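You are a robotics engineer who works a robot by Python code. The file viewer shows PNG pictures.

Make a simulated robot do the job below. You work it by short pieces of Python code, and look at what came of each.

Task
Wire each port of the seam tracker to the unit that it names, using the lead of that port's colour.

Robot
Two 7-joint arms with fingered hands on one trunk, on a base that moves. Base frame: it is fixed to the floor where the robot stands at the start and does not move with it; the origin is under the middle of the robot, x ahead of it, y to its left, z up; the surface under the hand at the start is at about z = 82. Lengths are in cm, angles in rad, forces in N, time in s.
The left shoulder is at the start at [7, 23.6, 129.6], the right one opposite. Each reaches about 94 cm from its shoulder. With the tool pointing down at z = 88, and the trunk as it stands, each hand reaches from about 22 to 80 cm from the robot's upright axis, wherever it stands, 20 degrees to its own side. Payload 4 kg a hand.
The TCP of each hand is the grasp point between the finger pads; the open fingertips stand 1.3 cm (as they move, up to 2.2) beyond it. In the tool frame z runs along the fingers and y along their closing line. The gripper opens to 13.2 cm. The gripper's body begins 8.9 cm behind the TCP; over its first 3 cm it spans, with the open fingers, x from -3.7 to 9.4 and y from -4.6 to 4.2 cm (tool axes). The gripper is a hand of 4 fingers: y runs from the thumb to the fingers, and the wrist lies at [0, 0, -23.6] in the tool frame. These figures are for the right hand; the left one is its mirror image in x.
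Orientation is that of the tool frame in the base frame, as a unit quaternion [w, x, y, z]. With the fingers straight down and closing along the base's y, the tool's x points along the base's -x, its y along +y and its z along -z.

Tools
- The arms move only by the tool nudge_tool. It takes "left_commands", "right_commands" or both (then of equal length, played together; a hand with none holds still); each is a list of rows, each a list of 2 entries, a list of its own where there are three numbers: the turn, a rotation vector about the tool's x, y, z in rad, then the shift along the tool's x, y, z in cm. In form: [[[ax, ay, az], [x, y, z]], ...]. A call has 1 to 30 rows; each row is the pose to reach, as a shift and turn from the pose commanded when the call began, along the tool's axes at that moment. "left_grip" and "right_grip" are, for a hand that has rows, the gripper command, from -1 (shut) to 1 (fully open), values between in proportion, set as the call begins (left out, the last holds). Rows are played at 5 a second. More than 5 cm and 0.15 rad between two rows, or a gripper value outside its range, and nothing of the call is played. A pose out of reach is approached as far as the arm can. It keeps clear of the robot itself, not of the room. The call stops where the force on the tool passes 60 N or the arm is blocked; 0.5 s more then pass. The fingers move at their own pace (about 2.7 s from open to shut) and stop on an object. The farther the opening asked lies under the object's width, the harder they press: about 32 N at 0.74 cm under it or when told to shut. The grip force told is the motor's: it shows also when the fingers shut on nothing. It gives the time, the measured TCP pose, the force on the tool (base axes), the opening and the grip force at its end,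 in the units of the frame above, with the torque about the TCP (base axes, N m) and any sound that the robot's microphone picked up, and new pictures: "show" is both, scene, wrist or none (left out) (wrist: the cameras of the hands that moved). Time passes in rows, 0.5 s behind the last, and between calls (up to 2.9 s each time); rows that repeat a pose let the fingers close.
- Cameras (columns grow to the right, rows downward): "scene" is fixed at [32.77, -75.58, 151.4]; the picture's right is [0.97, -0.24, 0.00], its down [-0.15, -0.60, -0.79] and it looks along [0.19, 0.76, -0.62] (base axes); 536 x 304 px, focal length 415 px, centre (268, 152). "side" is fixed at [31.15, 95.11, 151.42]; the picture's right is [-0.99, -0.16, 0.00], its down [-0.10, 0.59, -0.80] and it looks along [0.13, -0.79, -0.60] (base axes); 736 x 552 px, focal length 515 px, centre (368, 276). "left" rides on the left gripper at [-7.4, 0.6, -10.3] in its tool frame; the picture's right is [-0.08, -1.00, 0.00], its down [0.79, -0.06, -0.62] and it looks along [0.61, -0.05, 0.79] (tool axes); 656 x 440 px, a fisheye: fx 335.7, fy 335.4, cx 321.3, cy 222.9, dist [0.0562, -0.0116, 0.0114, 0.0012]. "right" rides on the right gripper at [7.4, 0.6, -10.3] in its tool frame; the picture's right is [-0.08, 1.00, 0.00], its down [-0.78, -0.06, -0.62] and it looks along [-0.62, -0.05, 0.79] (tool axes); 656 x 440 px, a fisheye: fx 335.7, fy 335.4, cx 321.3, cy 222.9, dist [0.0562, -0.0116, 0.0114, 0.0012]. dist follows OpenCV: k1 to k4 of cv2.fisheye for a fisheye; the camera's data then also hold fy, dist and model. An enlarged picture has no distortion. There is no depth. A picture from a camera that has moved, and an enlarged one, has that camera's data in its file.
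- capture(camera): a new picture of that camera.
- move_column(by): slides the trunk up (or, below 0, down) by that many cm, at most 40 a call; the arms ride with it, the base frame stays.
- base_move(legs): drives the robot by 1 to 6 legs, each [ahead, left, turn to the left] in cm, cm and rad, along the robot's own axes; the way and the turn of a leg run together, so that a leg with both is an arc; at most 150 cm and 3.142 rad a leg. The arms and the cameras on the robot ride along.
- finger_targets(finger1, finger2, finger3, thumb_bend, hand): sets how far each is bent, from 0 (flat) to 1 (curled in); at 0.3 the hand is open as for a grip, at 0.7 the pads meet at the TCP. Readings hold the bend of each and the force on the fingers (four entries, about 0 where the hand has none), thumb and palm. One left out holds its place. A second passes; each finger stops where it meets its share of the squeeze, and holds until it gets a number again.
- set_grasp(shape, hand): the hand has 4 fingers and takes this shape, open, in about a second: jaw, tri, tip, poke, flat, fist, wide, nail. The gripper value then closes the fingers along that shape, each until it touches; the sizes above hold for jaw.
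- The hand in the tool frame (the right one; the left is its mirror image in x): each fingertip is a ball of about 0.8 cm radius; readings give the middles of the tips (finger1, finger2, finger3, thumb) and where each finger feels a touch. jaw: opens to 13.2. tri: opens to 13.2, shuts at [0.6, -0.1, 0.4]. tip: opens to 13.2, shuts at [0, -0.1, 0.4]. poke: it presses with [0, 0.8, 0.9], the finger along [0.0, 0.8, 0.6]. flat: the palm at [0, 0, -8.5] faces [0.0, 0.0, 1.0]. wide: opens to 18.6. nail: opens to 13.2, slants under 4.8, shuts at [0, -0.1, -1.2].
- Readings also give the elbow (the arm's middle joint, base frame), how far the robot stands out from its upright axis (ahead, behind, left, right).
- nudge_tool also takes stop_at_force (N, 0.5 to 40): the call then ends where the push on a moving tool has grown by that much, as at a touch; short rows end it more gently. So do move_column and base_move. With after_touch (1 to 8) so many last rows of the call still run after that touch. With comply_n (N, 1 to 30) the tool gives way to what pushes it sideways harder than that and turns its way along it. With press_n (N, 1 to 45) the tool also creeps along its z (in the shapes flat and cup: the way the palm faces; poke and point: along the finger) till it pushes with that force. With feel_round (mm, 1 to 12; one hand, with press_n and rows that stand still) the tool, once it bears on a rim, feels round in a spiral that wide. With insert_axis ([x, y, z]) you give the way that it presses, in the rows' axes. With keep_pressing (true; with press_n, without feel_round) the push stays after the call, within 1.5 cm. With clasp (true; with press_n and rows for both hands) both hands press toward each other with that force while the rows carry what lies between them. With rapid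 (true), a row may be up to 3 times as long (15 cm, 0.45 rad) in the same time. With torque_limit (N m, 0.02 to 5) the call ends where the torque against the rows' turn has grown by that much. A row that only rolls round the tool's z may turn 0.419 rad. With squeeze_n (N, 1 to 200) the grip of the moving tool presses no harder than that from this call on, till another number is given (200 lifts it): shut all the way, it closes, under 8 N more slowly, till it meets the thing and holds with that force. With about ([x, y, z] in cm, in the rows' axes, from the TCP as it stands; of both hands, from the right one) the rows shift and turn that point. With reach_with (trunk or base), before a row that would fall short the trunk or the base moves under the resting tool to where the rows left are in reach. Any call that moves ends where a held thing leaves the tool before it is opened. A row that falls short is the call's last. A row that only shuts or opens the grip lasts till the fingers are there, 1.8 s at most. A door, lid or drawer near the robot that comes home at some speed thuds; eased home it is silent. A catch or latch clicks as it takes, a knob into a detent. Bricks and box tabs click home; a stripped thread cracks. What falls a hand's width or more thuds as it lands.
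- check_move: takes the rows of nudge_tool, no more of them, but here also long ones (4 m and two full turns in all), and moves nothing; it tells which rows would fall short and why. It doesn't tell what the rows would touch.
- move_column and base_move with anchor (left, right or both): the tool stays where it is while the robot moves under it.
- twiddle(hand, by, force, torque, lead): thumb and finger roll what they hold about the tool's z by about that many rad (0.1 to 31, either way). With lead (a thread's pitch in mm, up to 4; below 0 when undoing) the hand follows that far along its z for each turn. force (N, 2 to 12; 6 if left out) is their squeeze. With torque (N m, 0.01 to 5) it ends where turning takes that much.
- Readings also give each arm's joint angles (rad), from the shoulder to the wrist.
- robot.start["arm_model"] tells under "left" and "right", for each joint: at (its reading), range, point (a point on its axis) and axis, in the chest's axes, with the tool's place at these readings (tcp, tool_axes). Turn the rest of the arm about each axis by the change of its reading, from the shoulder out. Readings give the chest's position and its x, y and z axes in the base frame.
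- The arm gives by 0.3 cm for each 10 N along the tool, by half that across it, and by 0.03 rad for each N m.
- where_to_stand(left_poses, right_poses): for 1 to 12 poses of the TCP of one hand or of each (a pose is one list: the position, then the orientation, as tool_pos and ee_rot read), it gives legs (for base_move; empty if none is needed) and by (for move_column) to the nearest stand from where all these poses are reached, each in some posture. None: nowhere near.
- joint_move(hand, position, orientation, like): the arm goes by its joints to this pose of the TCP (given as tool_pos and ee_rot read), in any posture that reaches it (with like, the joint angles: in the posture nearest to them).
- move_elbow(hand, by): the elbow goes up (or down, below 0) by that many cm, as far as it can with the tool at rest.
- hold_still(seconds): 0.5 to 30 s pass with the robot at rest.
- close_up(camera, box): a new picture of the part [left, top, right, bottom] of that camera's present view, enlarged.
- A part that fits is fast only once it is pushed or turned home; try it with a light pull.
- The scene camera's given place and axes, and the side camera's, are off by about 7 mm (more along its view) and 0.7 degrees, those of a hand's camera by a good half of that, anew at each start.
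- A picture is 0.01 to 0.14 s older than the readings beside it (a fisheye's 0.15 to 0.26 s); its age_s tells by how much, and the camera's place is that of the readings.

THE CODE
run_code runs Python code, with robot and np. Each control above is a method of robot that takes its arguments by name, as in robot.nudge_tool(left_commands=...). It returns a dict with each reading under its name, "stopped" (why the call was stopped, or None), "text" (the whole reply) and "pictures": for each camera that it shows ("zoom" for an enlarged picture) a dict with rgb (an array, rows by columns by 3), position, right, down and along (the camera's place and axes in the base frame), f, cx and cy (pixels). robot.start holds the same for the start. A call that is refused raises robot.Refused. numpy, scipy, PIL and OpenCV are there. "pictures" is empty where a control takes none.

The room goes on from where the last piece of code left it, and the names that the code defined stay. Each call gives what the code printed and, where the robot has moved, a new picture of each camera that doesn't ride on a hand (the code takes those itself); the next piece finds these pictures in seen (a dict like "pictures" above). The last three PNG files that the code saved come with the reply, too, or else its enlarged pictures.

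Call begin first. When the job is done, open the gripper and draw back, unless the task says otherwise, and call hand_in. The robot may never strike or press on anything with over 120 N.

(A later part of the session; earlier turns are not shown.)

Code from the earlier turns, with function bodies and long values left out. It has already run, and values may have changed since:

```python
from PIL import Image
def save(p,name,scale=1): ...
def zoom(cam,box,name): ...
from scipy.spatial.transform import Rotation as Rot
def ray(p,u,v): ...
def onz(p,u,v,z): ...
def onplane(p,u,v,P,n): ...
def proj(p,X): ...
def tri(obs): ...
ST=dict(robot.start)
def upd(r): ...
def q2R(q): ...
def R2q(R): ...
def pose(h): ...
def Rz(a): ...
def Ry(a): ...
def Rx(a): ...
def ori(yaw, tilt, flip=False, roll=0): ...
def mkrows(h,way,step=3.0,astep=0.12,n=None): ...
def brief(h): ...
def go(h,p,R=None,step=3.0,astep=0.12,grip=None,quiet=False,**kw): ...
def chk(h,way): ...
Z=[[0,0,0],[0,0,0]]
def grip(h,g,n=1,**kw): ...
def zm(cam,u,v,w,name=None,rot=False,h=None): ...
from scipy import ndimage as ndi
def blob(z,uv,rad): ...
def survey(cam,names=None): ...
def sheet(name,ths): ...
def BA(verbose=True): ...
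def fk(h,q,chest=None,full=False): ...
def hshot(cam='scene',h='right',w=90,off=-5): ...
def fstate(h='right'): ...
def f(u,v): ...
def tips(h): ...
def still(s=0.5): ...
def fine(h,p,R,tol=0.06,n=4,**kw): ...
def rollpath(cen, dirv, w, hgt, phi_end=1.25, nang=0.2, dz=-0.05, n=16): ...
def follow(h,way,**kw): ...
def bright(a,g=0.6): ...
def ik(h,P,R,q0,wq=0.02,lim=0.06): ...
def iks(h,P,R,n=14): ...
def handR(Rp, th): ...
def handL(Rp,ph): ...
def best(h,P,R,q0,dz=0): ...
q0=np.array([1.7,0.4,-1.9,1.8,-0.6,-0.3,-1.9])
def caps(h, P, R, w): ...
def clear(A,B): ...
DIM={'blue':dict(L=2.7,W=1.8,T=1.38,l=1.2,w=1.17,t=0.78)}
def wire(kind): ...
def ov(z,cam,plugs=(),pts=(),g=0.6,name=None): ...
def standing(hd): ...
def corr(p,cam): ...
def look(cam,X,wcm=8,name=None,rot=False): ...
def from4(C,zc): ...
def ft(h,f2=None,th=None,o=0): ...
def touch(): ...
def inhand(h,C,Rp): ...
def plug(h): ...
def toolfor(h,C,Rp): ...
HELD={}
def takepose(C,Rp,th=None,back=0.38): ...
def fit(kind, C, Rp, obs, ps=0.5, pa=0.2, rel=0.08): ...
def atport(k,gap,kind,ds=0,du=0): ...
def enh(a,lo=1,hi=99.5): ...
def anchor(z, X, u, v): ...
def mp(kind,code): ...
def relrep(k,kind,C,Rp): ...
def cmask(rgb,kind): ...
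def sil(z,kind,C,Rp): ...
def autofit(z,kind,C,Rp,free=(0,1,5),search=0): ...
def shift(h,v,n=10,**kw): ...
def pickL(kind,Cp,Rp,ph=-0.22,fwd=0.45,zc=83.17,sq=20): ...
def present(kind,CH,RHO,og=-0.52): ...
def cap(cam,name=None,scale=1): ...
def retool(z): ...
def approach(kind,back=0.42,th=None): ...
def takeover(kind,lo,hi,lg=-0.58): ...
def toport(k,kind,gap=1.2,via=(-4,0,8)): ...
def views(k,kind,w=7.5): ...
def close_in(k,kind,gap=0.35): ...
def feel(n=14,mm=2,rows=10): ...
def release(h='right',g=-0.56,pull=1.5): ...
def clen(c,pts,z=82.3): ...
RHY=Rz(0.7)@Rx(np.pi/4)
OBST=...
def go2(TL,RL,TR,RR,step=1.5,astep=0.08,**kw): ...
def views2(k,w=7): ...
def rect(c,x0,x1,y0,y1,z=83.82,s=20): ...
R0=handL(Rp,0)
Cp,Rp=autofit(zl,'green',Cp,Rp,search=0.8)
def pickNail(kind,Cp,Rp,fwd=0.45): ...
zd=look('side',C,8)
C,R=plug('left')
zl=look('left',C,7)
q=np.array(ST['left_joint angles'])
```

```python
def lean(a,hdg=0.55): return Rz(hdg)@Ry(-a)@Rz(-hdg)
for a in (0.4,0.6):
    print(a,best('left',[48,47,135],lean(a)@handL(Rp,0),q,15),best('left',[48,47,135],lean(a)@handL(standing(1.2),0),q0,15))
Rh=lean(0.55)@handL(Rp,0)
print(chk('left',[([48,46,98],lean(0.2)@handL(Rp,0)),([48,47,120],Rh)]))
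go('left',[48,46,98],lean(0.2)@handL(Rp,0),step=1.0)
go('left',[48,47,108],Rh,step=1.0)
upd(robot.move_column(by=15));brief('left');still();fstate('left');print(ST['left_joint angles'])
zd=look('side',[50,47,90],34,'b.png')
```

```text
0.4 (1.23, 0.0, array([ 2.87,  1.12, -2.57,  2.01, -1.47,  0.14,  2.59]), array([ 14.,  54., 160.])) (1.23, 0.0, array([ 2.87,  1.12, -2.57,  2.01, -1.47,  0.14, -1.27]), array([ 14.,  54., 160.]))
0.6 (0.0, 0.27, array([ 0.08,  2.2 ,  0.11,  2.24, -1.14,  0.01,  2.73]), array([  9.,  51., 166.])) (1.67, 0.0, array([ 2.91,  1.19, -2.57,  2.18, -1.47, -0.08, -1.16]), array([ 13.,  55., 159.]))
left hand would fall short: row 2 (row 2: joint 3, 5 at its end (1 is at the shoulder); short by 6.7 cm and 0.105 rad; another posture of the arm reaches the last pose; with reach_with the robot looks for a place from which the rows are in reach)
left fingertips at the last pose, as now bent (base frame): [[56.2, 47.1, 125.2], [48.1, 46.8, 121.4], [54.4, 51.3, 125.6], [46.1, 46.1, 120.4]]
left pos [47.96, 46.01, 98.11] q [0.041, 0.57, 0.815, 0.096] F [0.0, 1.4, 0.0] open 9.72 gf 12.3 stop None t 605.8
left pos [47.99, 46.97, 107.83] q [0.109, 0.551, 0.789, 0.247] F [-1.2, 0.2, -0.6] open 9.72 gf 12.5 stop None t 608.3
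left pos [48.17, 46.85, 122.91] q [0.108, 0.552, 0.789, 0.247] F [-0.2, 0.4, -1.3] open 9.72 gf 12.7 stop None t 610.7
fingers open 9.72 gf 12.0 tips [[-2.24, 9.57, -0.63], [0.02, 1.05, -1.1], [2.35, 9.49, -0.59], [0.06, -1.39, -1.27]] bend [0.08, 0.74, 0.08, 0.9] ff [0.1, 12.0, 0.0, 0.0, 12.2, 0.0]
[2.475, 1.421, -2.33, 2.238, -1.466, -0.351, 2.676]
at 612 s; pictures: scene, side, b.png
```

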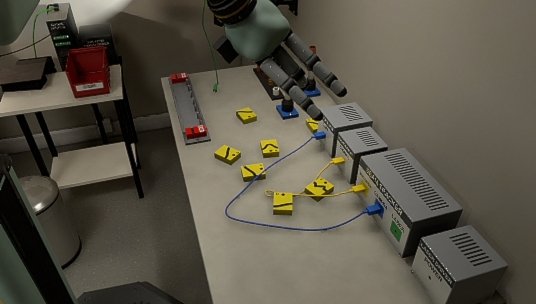

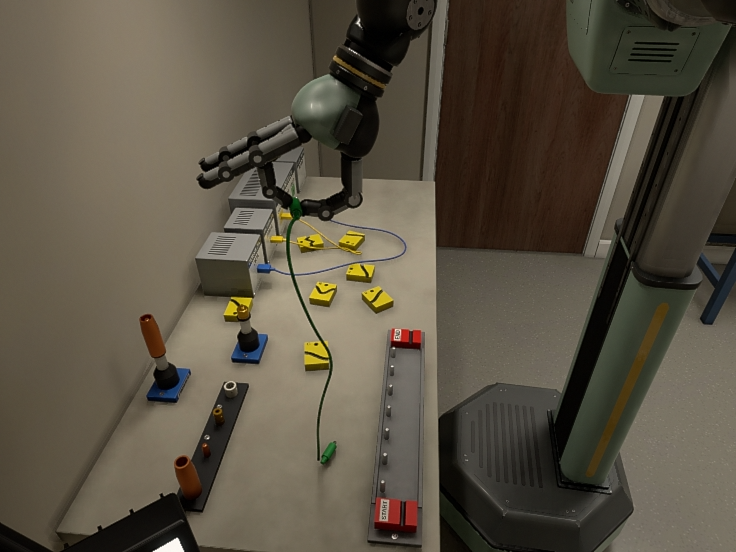

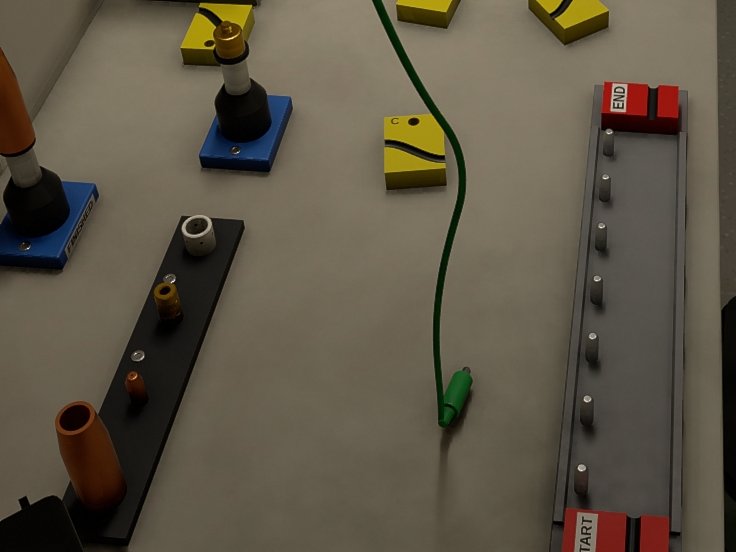

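```python
q=np.array(ST['left_joint angles']);hd0=np.arctan2(Rp[1,0],Rp[0,0])
for P in ([48,47,131],[50,50,131]):
  for hdg in (0.3,0.0,-0.3):
    for a in (0.7,0.95,1.15):
        R=lean(a,hdg)@handL(Rp,0); b=best('left',P,R,q); print(P,hdg,a,b[:3],chk('left',[(P,R)]).split('\n')[0][:60])
```

```text
[48, 47, 131] 0.3 0.7 (0.0, 0.18, array([ 0.39,  2.  , -0.25,  2.33, -1.02, -0.19,  2.62])) left hand would fall short: row 1 (row 1: joint 3, 5 at its 
[48, 47, 131] 0.3 0.95 (0.0, 0.04, array([ 0.94,  1.9 , -0.81,  2.47, -0.93, -0.53,  2.48])) left hand would fall short: row 1 (row 1: joint 3, 5 at its 
[48, 47, 131] 0.3 1.15 (0.37, 0.0, array([ 2.96,  2.32, -2.31,  2.51, -1.47, -0.8 ,  2.01])) left hand would fall short: row 1 (row 1: joint 3, 5 at its 
[48, 47, 131] 0.0 0.7 (0.0, 0.26, array([ 0.81,  1.93, -0.63,  2.26, -0.95, -0.02,  2.46])) left hand would fall short: row 1 (row 1: joint 3, 5 at its 
[48, 47, 131] 0.0 0.95 (0.0, 0.15, array([ 1.6 ,  1.98, -1.4 ,  2.37, -0.83, -0.22,  2.26])) every row is in reach
[48, 47, 131] 0.0 1.15 (0.0, 0.09, array([ 1.42,  2.11, -1.53,  2.42, -0.31, -0.29,  2.04])) every row is in reach
[48, 47, 131] -0.3 0.7 (0.0, 0.38, array([ 0.98,  1.91, -0.8 ,  2.13, -0.92,  0.21,  2.38])) left hand would fall short: row 1 (row 1: joint 3, 5 at its 
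[48, 47, 131] -0.3 0.95 (0.0, 0.31, array([ 1.65,  2.  , -1.46,  2.2 , -0.78,  0.13,  2.23])) every row is in reach
[48, 47, 131] -0.3 1.15 (0.0, 0.28, array([ 1.53,  2.1 , -1.59,  2.23, -0.37,  0.15,  2.14])) every row is in reach
[50, 50, 131] 0.3 0.7 (0.0, 0.3, array([ 0.38,  1.97, -0.28,  2.22, -0.99, -0.17,  2.51])) left hand would fall short: row 1 (row 1: joint 3, 5 at its 
[50, 50, 131] 0.3 0.95 (0.0, 0.16, array([ 1.14,  1.86, -1.  ,  2.36, -0.92, -0.5 ,  2.34])) every row is in reach
[50, 50, 131] 0.3 1.15 (0.0, 0.08, array([ 1.39,  1.95, -1.45,  2.43, -0.49, -0.69,  2.02])) every row is in reach
[50, 50, 131] 0.0 0.7 (0.0, 0.38, array([ 0.75,  1.9 , -0.61,  2.13, -0.93,  0.01,  2.37])) every row is in reach
[50, 50, 131] 0.0 0.95 (0.0, 0.27, array([ 1.56,  1.94, -1.39,  2.25, -0.79, -0.17,  2.19])) every row is in reach
[50, 50, 131] 0.0 1.15 (0.0, 0.21, array([ 1.4 ,  2.06, -1.51,  2.3 , -0.31, -0.23,  2.02])) every row is in reach
[50, 50, 131] -0.3 0.7 (0.0, 0.51, array([ 0.86,  1.88, -0.72,  2.  , -0.91,  0.25,  2.31])) every row is in reach
[50, 50, 131] -0.3 0.95 (0.0, 0.44, array([ 1.58,  1.94, -1.43,  2.08, -0.75,  0.18,  2.18])) every row is in reach
[50, 50, 131] -0.3 1.15 (0.0, 0.4, array([ 1.51,  2.04, -1.57,  2.11, -0.37,  0.21,  2.12])) every row is in reach
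at 616 s; pictures: scene, side
```

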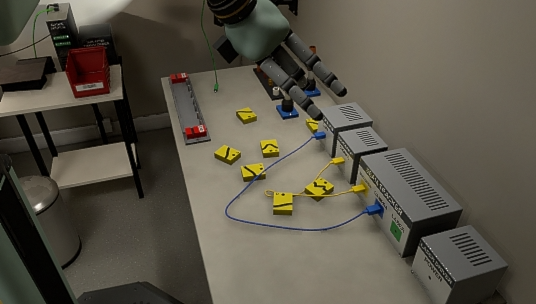

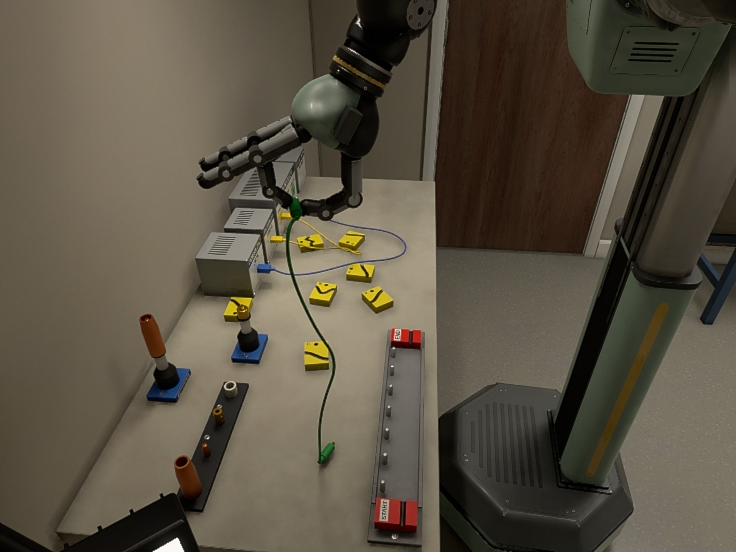

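```python
LN=lean(0.75,-0.3);P=np.array([50,49,131.5])
print(chk('left',[(np.array([50,49,123.]),LN@handL(Rp,0)),(P,LN@handL(Rp,0))]+[(P,LN@handL(standing(hd0-t),0)) for t in (1.3,2.6,3.9)]).split('\n')[0])
go('left',[50,49,123],LN@handL(Rp,0),step=0.5,astep=0.05);go('left',P,LN@handL(Rp,0),step=0.5);still(2);print(ST['left_joint angles'])
zs=look('scene',[48,49,92],26,'a.png')
for t in (1.3,2.6,3.9): go('left',P,LN@handL(standing(hd0-t),0),astep=0.08)
still(5);print(ST['left_joint angles']);fstate('left')
zs=look('scene',[48,49,92],26,'b.png')
```

```text
left hand would fall short: row 5 (row 5: joint 5, 7 at its end (1 is at the shoulder); short by 0.1 cm and 1.815 rad; another posture of the arm reaches the last pose; with reach_with the robot looks for a place from which the rows are in reach)
left pos [49.99, 48.8, 122.94] q [0.348, 0.533, 0.763, 0.111] F [-0.2, -0.3, -0.7] open 9.72 gf 11.7 stop None t 619.7
left pos [49.9, 49.07, 131.51] q [0.348, 0.533, 0.763, 0.111] F [0.3, 0.5, -0.4] open 9.72 gf 11.5 stop None t 623.9
[2.321, 1.787, -1.845, 2.016, -1.302, 0.086, 2.215]
left pos [50.0, 48.95, 131.57] q [0.21, 0.885, 0.284, 0.303] F [1.1, -0.7, -0.3] open 9.72 gf 10.7 stop None t 630.7
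left pos [50.12, 49.0, 131.52] q [-0.014, 0.878, -0.31, 0.364] F [1.1, 0.7, -0.1] open 9.72 gf 11.3 stop None t 634.6
left pos [50.09, 49.08, 131.33] q [0.233, -0.509, 0.779, -0.281] F [0.2, -0.3, -1.3] open 9.71 gf 11.2 stop None t 638.5
[2.19, 1.787, -1.752, 2.023, -1.258, 0.094, -1.688]
fingers open 9.71 gf 11.3 tips [[-2.24, 9.57, -0.63], [0.02, 1.05, -1.1], [2.35, 9.49, -0.59], [0.06, -1.39, -1.27]] bend [0.08, 0.74, 0.08, 0.9] ff [0.0, 11.7, 0.1, 0.0, 11.1, 0.1]
at 644 s; pictures: scene, side, a.png, b.png
```

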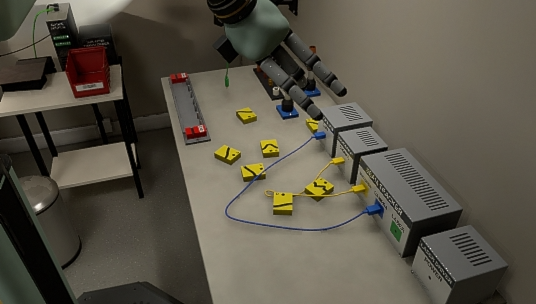

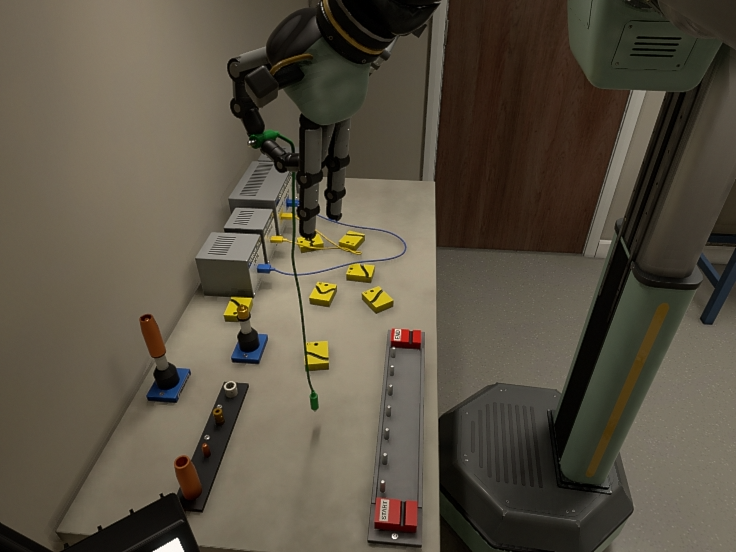

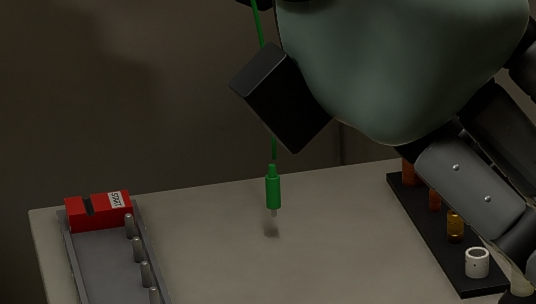

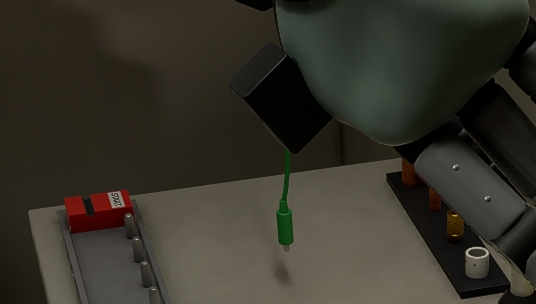

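```python
D1=corr(cap('side'),'side');g1=tri([(zs,285,228),(D1,314,401)]);print(g1)
P,R=pose('left');dz=g1[0][2]-2.2-82.05;print('gap',dz)
P1=P+[51-g1[0][0],53-g1[0][1],0];go('left',P1,None,step=0.35);still(3)
go('left',P1+[0,-0.5,-dz+0.3],None,step=0.3)
go('left',P1+[-2,-8,-dz-6],None,step=0.5);still()
zd=look('side',[50,50,84],18,'a.png')
P,_=pose('left');Rm=handL(Rz(0.9)@Rx(1.1),0)
go('left',P+[-2,-8,-7],Rm,step=0.6,astep=0.05)
upd(robot.move_column(by=-15));brief('left')
T,R=toolfor('left',np.array([44,32,97.]),RHY);print(chk('left',[(T,R)]).split('\n')[0]);go('left',T,R,step=0.8,astep=0.05);still();print(ST['left_joint angles'],ST['chest position'])
zd=look('side',[50,44,84],26,'b.png');fstate('left')
```

```text
(array([48.414, 43.852, 87.524]), [0.04, 0.04])
gap 3.2736603532434714
left pos [52.45, 58.27, 131.5] q [0.232, -0.51, 0.779, -0.282] F [0.8, 1.7, -1.0] open 9.71 gf 11.2 stop None t 649.7
left pos [52.82, 57.52, 128.33] q [0.233, -0.509, 0.779, -0.281] F [0.4, -0.8, 0.0] open 9.71 gf 11.6 stop None t 655.8
left pos [50.52, 50.25, 122.03] q [0.234, -0.51, 0.779, -0.282] F [-1.0, 0.8, 0.1] open 9.71 gf 11.3 stop None t 660.3
left pos [48.63, 42.35, 115.14] q [0.102, -0.423, 0.876, -0.209] F [-0.4, -0.3, -0.8] open 9.71 gf 11.4 stop None t 666.8
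left pos [48.56, 42.31, 100.11] q [0.101, -0.423, 0.876, -0.209] F [-0.2, 0.6, -0.2] open 9.71 gf 11.4 stop None t 669.2
every row is in reach
left pos [44.9, 32.01, 96.36] q [0.131, -0.315, 0.871, -0.353] F [-0.9, 0.0, 0.4] open 9.71 gf 11.2 stop None t 672.7
[1.649, 1.707, -2.016, 2.185, -0.572, 0.124, -2.035] [0.31, 0.07, 129.56]
fingers open 9.71 gf 11.5 tips [[-2.24, 9.57, -0.63], [0.02, 1.05, -1.1], [2.35, 9.49, -0.59], [0.06, -1.39, -1.27]] bend [0.08, 0.74, 0.08, 0.9] ff [0.0, 11.7, 0.0, 0.0, 11.1, 0.1]
at 673 s; pictures: scene, side, a.png, b.png
```

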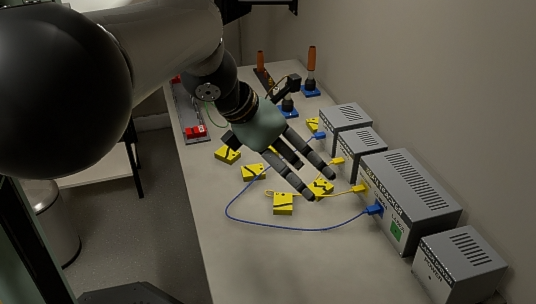

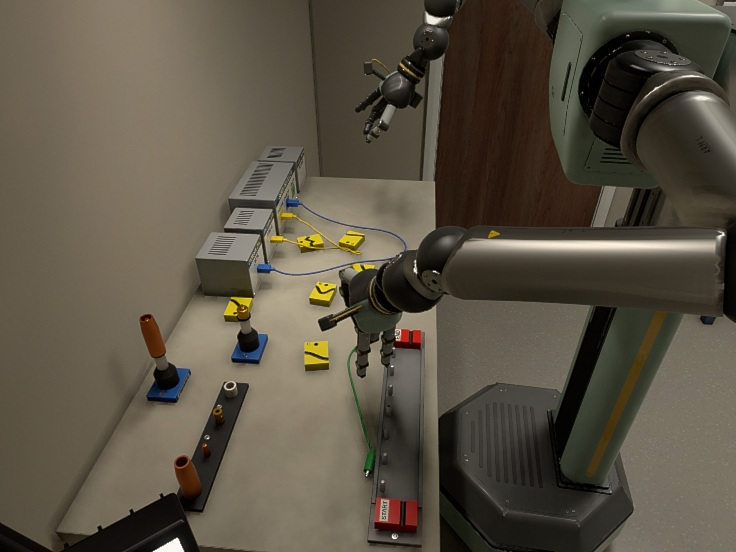

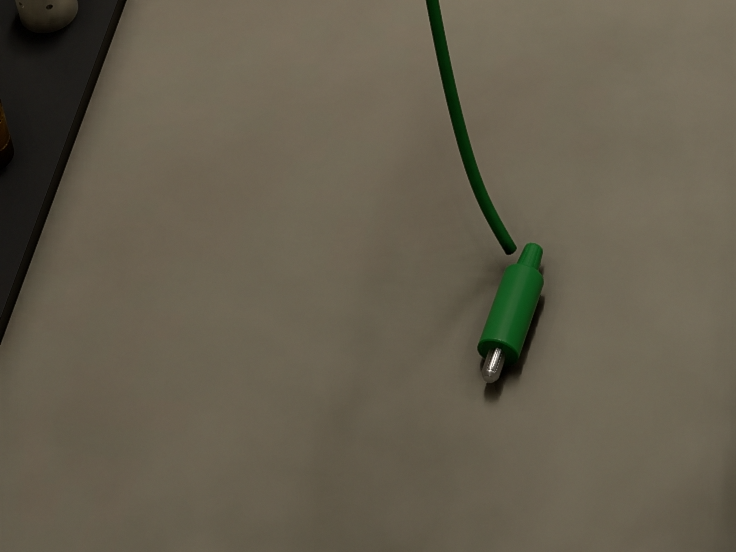

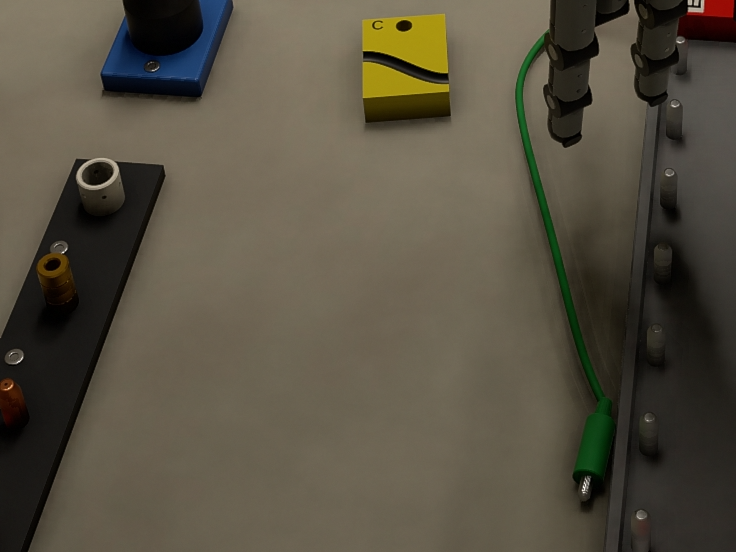

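```python
def findplug(kind,X,w=22):
    z=look('side',X,w); m=ndi.binary_opening(cmask(z['rgb'],kind),np.ones((3,3)),iterations=max(1,int(0.36*552/w/1.0)//1)); lab,n=ndi.label(m); out=[]
    for i in range(n):
        yy,xx=np.nonzero(lab==i+1)
        if len(xx)>30: out.append(onz(z,xx.mean(),yy.mean(),82.64).round(1))
    print(out); return z
ims=[]
for Cx in ([51,28,99],[56,24,101]):
    T,R=toolfor('left',np.array(Cx,float),RHY);print(clear(caps('left',T,R,0.8),OBST+caps('right',*pose('right'),3))[0]);go('left',T,R,step=0.5,stop_at_force=6);still(2)
    ims.append(look('side',[48,42,84],28)['rgb'])
Image.fromarray(bright(np.vstack(ims))).save('a.png')
```

```text
(11.17, 't0', 'torch1')
left pos [51.73, 28.03, 98.1] q [0.131, -0.315, 0.871, -0.353] F [0.3, -0.4, -0.4] open 9.71 gf 11.1 stop None t 677.0
(8.62, 'o', 'torch1')
left pos [56.88, 24.15, 100.25] q [0.127, -0.316, 0.87, -0.355] F [-0.5, 0.0, -0.4] open 9.71 gf 11.6 stop None t 682.3
at 684 s; pictures: scene, side, a.png
```

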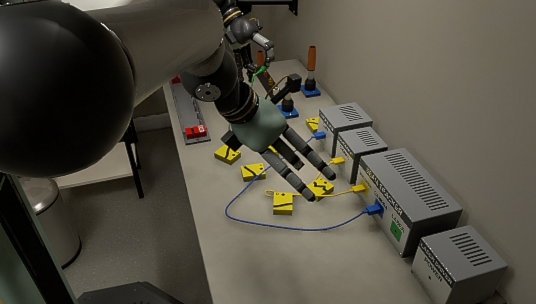

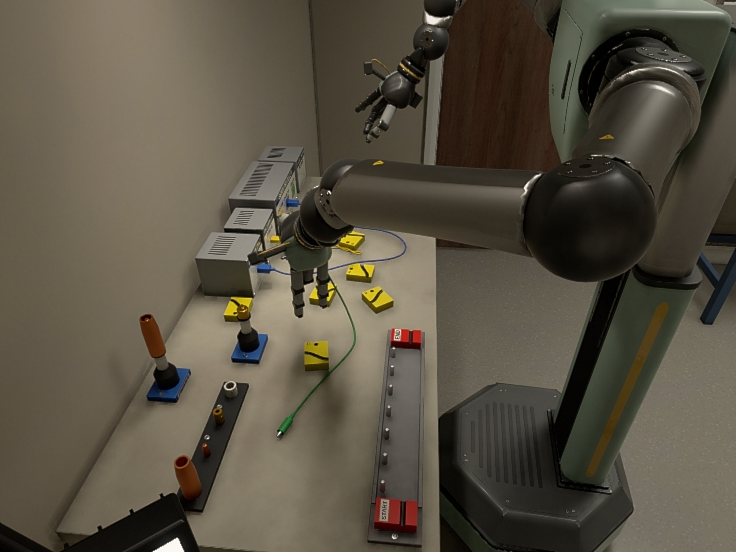

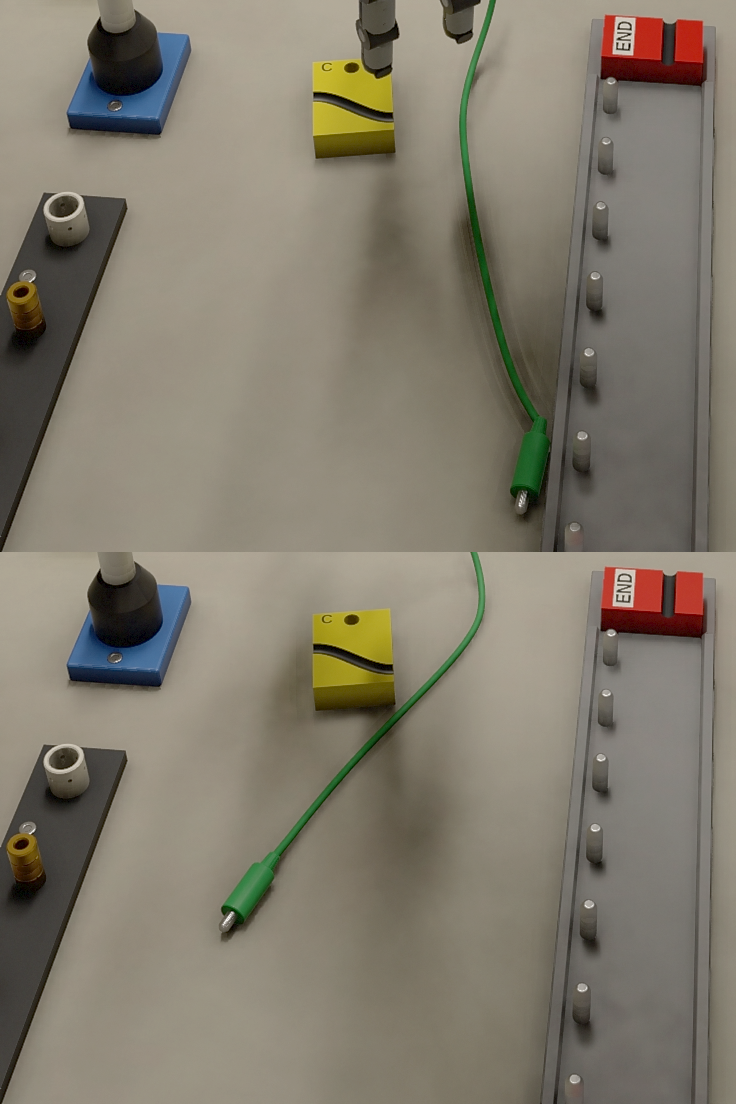

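```python
C,Rp=plug('left');T,R=takepose(C,Rp);print(C,clear(caps('right',T,R,2.6),OBST)[0])
go('right',[52,-2,110],R,step=2.5)
zr,zl=present('green',C,Rp,og=-0.6);cap('right','a.png');
```

```text
[ 56.085  24.051 100.985] (10.09, 'f0', 'torch1')
right pos [52.16, -2.09, 110.07] q [-0.444, 0.862, 0.174, 0.173] F [-0.6, 0.5, 0.3] open 3.02 gf 0.0 stop None t 686.6
every row is in reach
left pos [56.85, 24.11, 100.26] q [0.128, -0.317, 0.87, -0.356] F [-0.5, -0.1, -0.7] open 9.71 gf 12.1 stop None t 687.0
every row is in reach
right pos [55.11, 19.69, 103.87] q [-0.443, 0.862, 0.174, 0.172] F [0.4, 0.6, -0.2] open 2.53 gf 0.0 stop None t 692.8
[1.628, 0.319, -1.911, 1.681, -0.25, 0.045, -2.15]
at 693 s; pictures: scene, side, b.png, c.png, a.png
```

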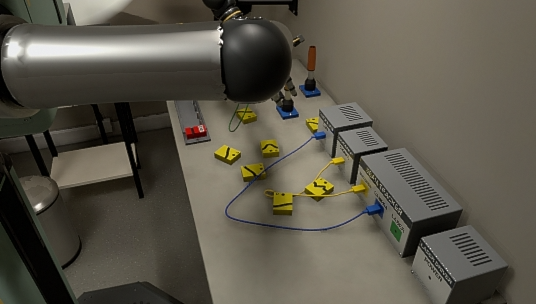

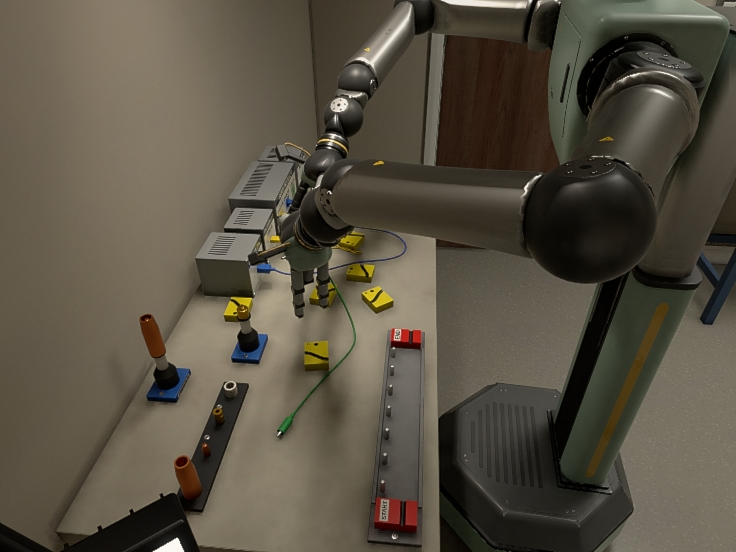

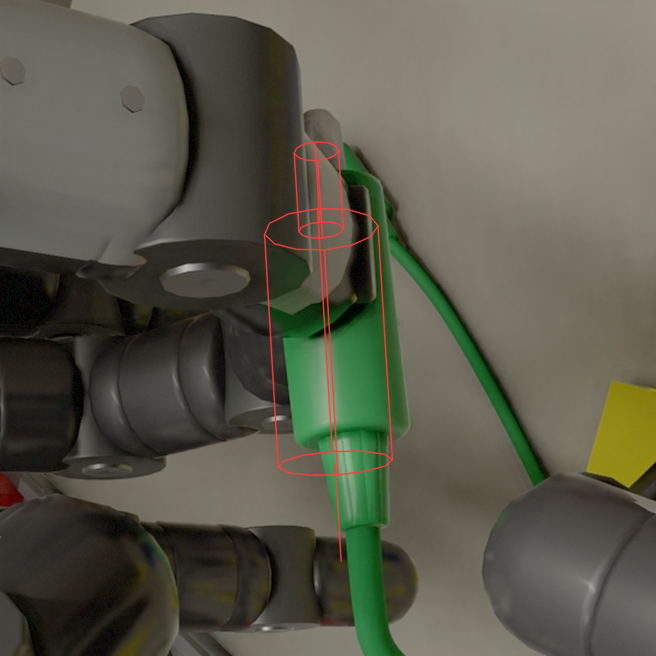

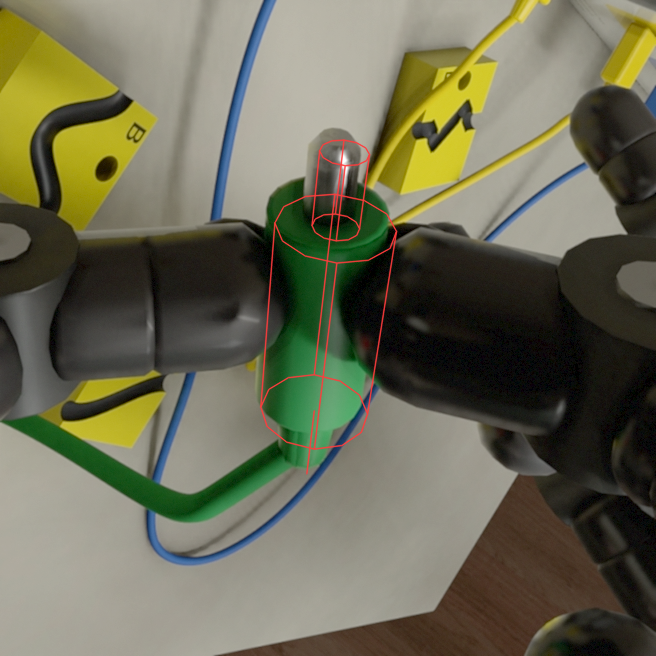

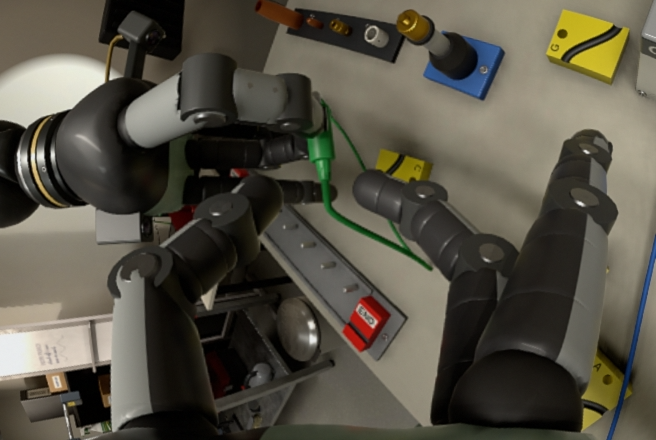

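```python
_mp2=mp
def mp(kind,code):
    d=DIM[kind]
    if code[0]=='n': return np.array([d['L']/2+d['l']-0.25,0,0])
    return _mp2(kind,code)
def noroll(Rref,Rn):
    a=Rn[:,0];v=np.cross(Rref[:,0],a);return Rot.from_rotvec(v).as_matrix()@Rref
C,Rp0=plug('left')
C,Rp=fit('green',C,Rp0,[(zr,[(('r',0,0),353,436),(('r',1,0),294,441),(('r',-1,0),411,429),(('n',0,0),323,130),(('e',0,0),365,526),(('f',-1,0),383,186)]),
 (zl,[(('f',0,0),329,215),(('f',0,-1),266,211),(('f',0,1),392,221),(('n',0,0),334,154),(('e',0,0),304,457),(('r',0,-1),254,392),(('r',0,1),368,402)])],rel=0.06)
Rp=noroll(Rp0,Rp);HELD['left']=inhand('left',C,Rp);print(HELD['left'])
ov(zr,'right',[('green',C,Rp)],name='c.png')
zr,zl=approach('green',back=0.5)
```

```text
shift(a,s,u) [ 0.323 -0.162  0.055] turn [-0.045  0.007  0.043] off [-0.242  0.033  0.011] rms 0.042
(array([ 0.346, -0.253, -0.671]), array([[-0.999,  0.042, -0.012],
       [ 0.013,  0.012, -1.   ],
       [-0.041, -0.999, -0.013]]))
[(-0.14, 't0', 'f0'), (0.17, 'f0', 'f0'), (0.27, 't1', 't0')]
right pos [55.6, 21.54, 102.08] q [-0.452, 0.854, 0.192, 0.174] F [-0.6, 0.9, 0.2] open 2.53 gf 0.1 stop None t 695.5
right pos [55.83, 23.3, 101.08] q [-0.453, 0.853, 0.194, 0.171] F [0.4, 0.9, 0.9] open 2.53 gf 0.1 stop None t 699.0
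['left_touch: [-, [0.05, 0.47, -0.84], -, [0.07, -0.65, -0.91]]']
[array([-0.52, -2.13, -0.19]), array([-0.61,  2.3 , -0.11])]
at 700 s; pictures: scene, side, c.png, a.png, b.png
```

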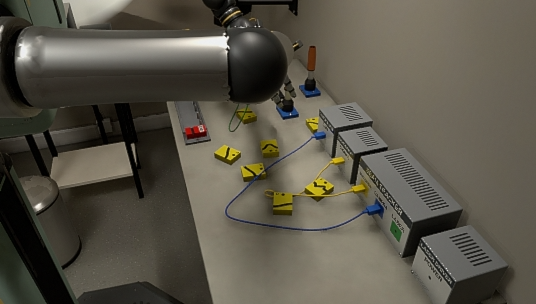

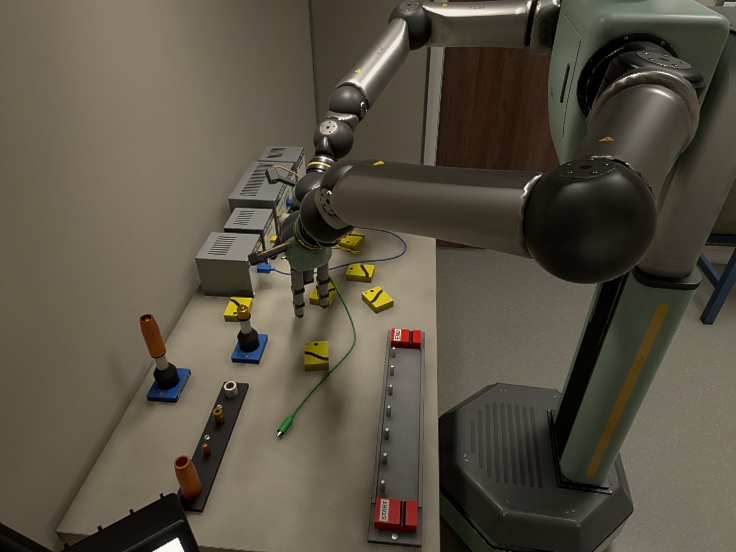

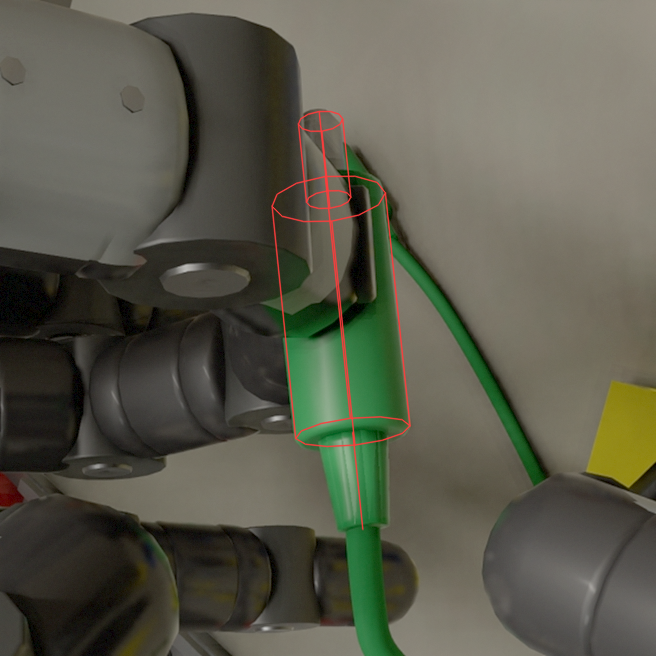

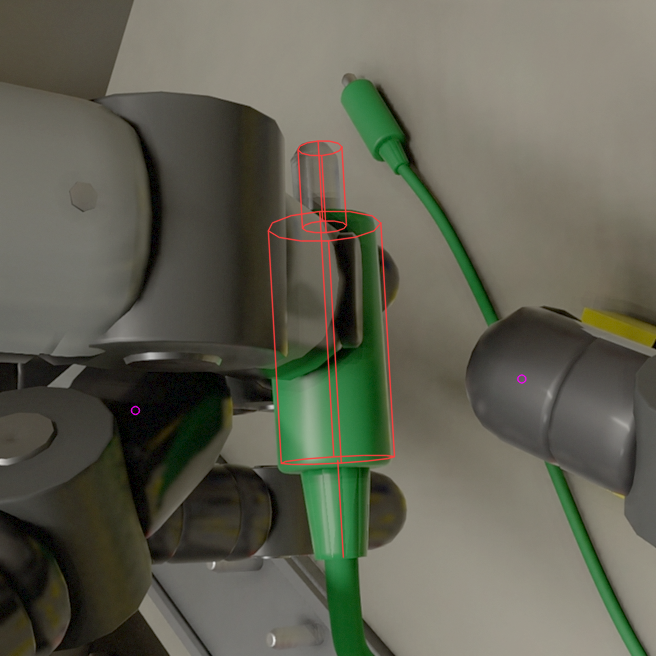

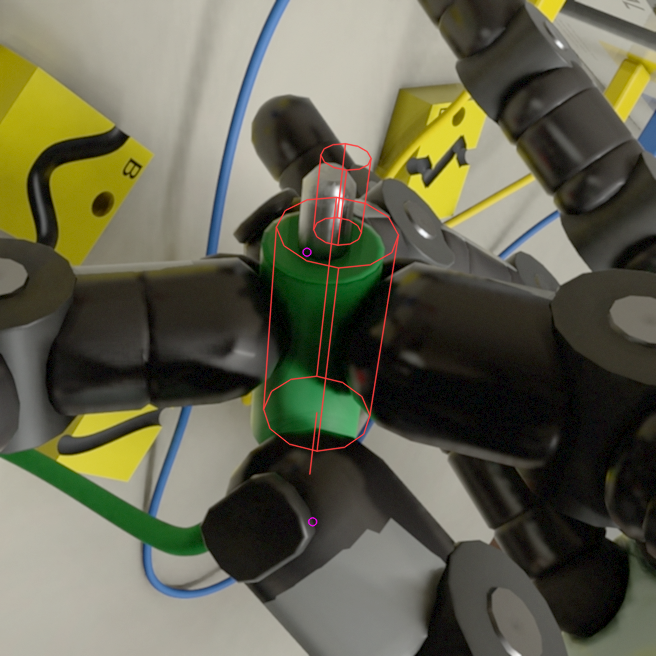

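```python
C,Rp=plug('left');shift('right',Rp[:,1]*0.17-Rp[:,2]*0.06,2)
grip('right',-1,3,squeeze_n=14);still();fstate();fstate('left');brief('right');touch()
C,Rp=plug('left')
zr=look('right',C,7);ov(zr,'right',[],name='a.png')
zl=look('left',C,7);ov(zl,'left',[],name='b.png');
```

```text
right pos [55.83, 23.37, 101.18] q [-0.453, 0.853, 0.195, 0.171] F [0.1, -0.9, -0.2] open 2.53 gf 0.0 stop None t 700.4
tip open 0.89 gf 13.8 tips [[2.22, 8.14, 0.17], [-0.09, 1.25, 0.54], [-2.27, 7.89, 0.3], [0.02, -1.24, 0.27]] bend [0.23, 0.68, 0.26, 0.67] ff [0.0, 11.9, 0.0, 0.1, 13.2, 0.1]
fingers open 9.72 gf 12.2 tips [[-2.24, 9.57, -0.63], [0.02, 1.05, -1.1], [2.35, 9.49, -0.59], [0.06, -1.39, -1.27]] bend [0.08, 0.74, 0.08, 0.9] ff [0.0, 11.6, 0.0, 0.1, 12.9, 0.0]
right pos [55.76, 23.42, 101.14] q [-0.453, 0.853, 0.195, 0.171] F [-1.2, 3.0, 0.0] open 0.89 gf 13.8 stop None t 702.8
['left_touch: [-, [0.03, 0.37, -0.75], -, [0.09, -0.64, -0.87]]', 'right_touch: [-, [0.13, 0.75, 0.38], -, [0.13, -0.67, 0.29]]']
at 703 s; pictures: scene, side, a.png, b.png
```

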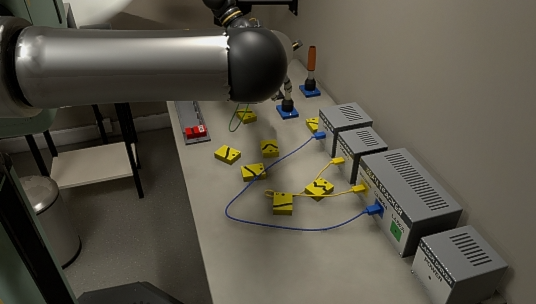

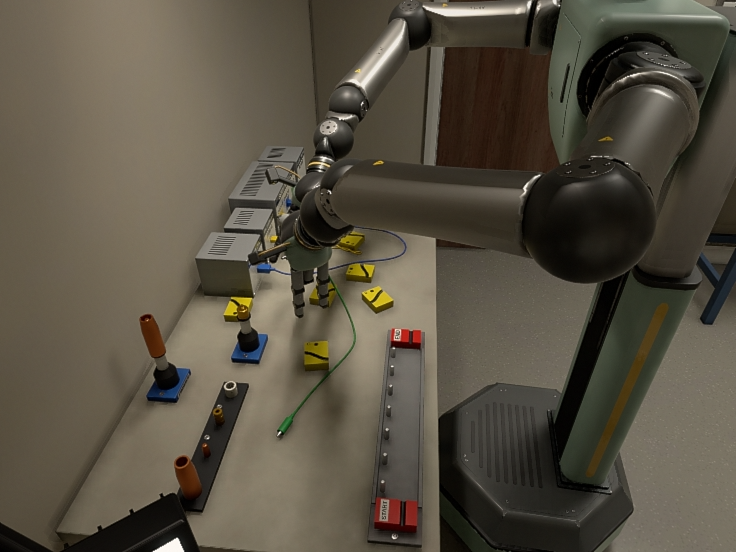

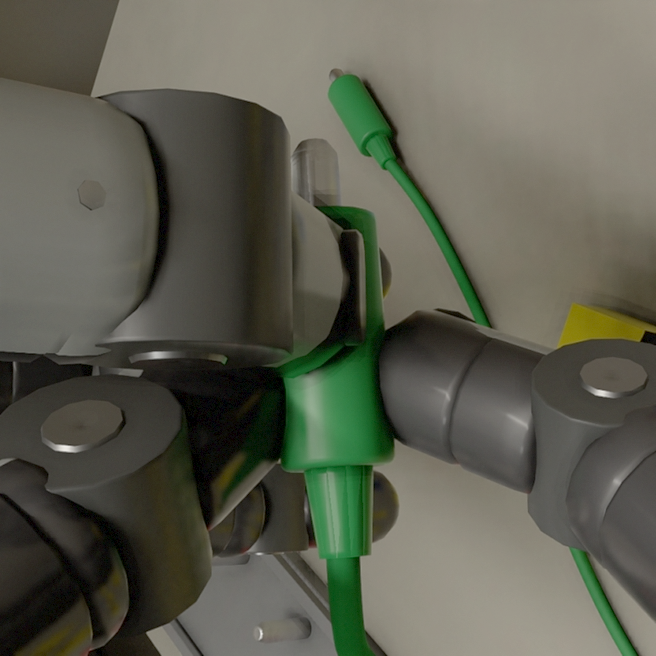

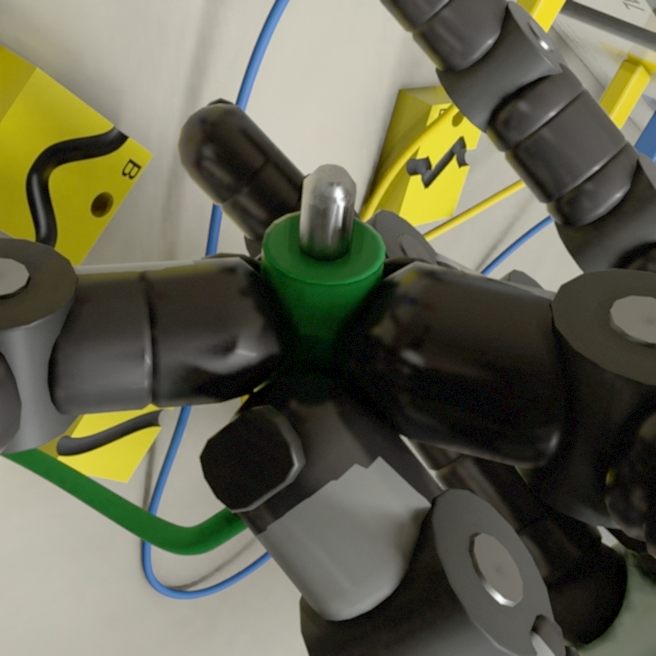

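```python
def finish_take(kind,lg=-0.63):
    C,Rp=plug('left');tt=tips('right');mid=(tt[1]+tt[3])/2; C=C+Rp[:,1]*((mid-C)@Rp[:,1]); HELD['right']=inhand('right',C,Rp)
    grip('left',lg,3);fstate();touch()
    P,R=pose('left');go('left',P-R[:,2]*2.0+Rp[:,0]*1.5,None,step=0.4,stop_at_force=5,quiet=True)
    P,R=pose('left');go('left',P-R[:,2]*4+Rp[:,0]*1.0,None,step=1,quiet=True)
    grip('right',-1,3,squeeze_n=22);fstate();touch();grip('right',-1,3,squeeze_n=200);fstate();touch();ft('right');still(1);ft('right');fstate()
    C,Rp=plug('right')
    zr=look('right',C,7);ov(zr,'right',[(kind,C,Rp)],name='a.png')
    zl=look('left',C,7);ov(zl,'left',[(kind,C,Rp)],name='b.png');return zr,zl
zr,zl=finish_take('green')
```

```text
tip open 0.87 gf 14.1 tips [[2.41, 7.85, 0.32], [-0.09, 1.25, 0.54], [-2.35, 7.72, 0.37], [0.02, -1.24, 0.27]] bend [0.26, 0.68, 0.27, 0.68] ff [0.0, 13.2, 0.0, 0.0, 13.1, 0.1]
['right_touch: [-, [0.14, 0.68, 0.38], -, [0.01, -0.68, 0.36]]']
tip open 0.87 gf 21.7 tips [[2.41, 7.85, 0.32], [-0.09, 1.25, 0.54], [-2.34, 7.8, 0.24], [0.02, -1.18, 0.37]] bend [0.26, 0.68, 0.26, 0.68] ff [0.0, 19.7, 0.0, 0.0, 19.7, 0.1]
['right_touch: [-, [0.04, 0.68, 0.36], -, [0.03, -0.6, 0.33]]']
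tip open 0.83 gf 32.4 tips [[2.41, 7.85, 0.32], [0.0, 1.24, 0.46], [-2.3, 7.74, 0.32], [0.02, -1.18, 0.37]] bend [0.26, 0.68, 0.27, 0.68] ff [0.0, 28.6, 0.0, 0.0, 28.6, 0.1]
['right_touch: [-, [0.08, 0.65, 0.39], -, [0.14, -0.59, 0.14]]']
fingers open 10.33 gf 29.0 tips [[2.29, 10.38, -1.25], [0.0, 1.24, 0.46], [-2.3, 10.42, -1.31], [0.02, -1.18, 0.37]] bend [0.0, 0.68, 0.0, 0.68] ff [0.0, 28.6, 0.1, 0.1, 28.7, 0.0]
at 712 s; pictures: scene, side, a.png, b.png
```

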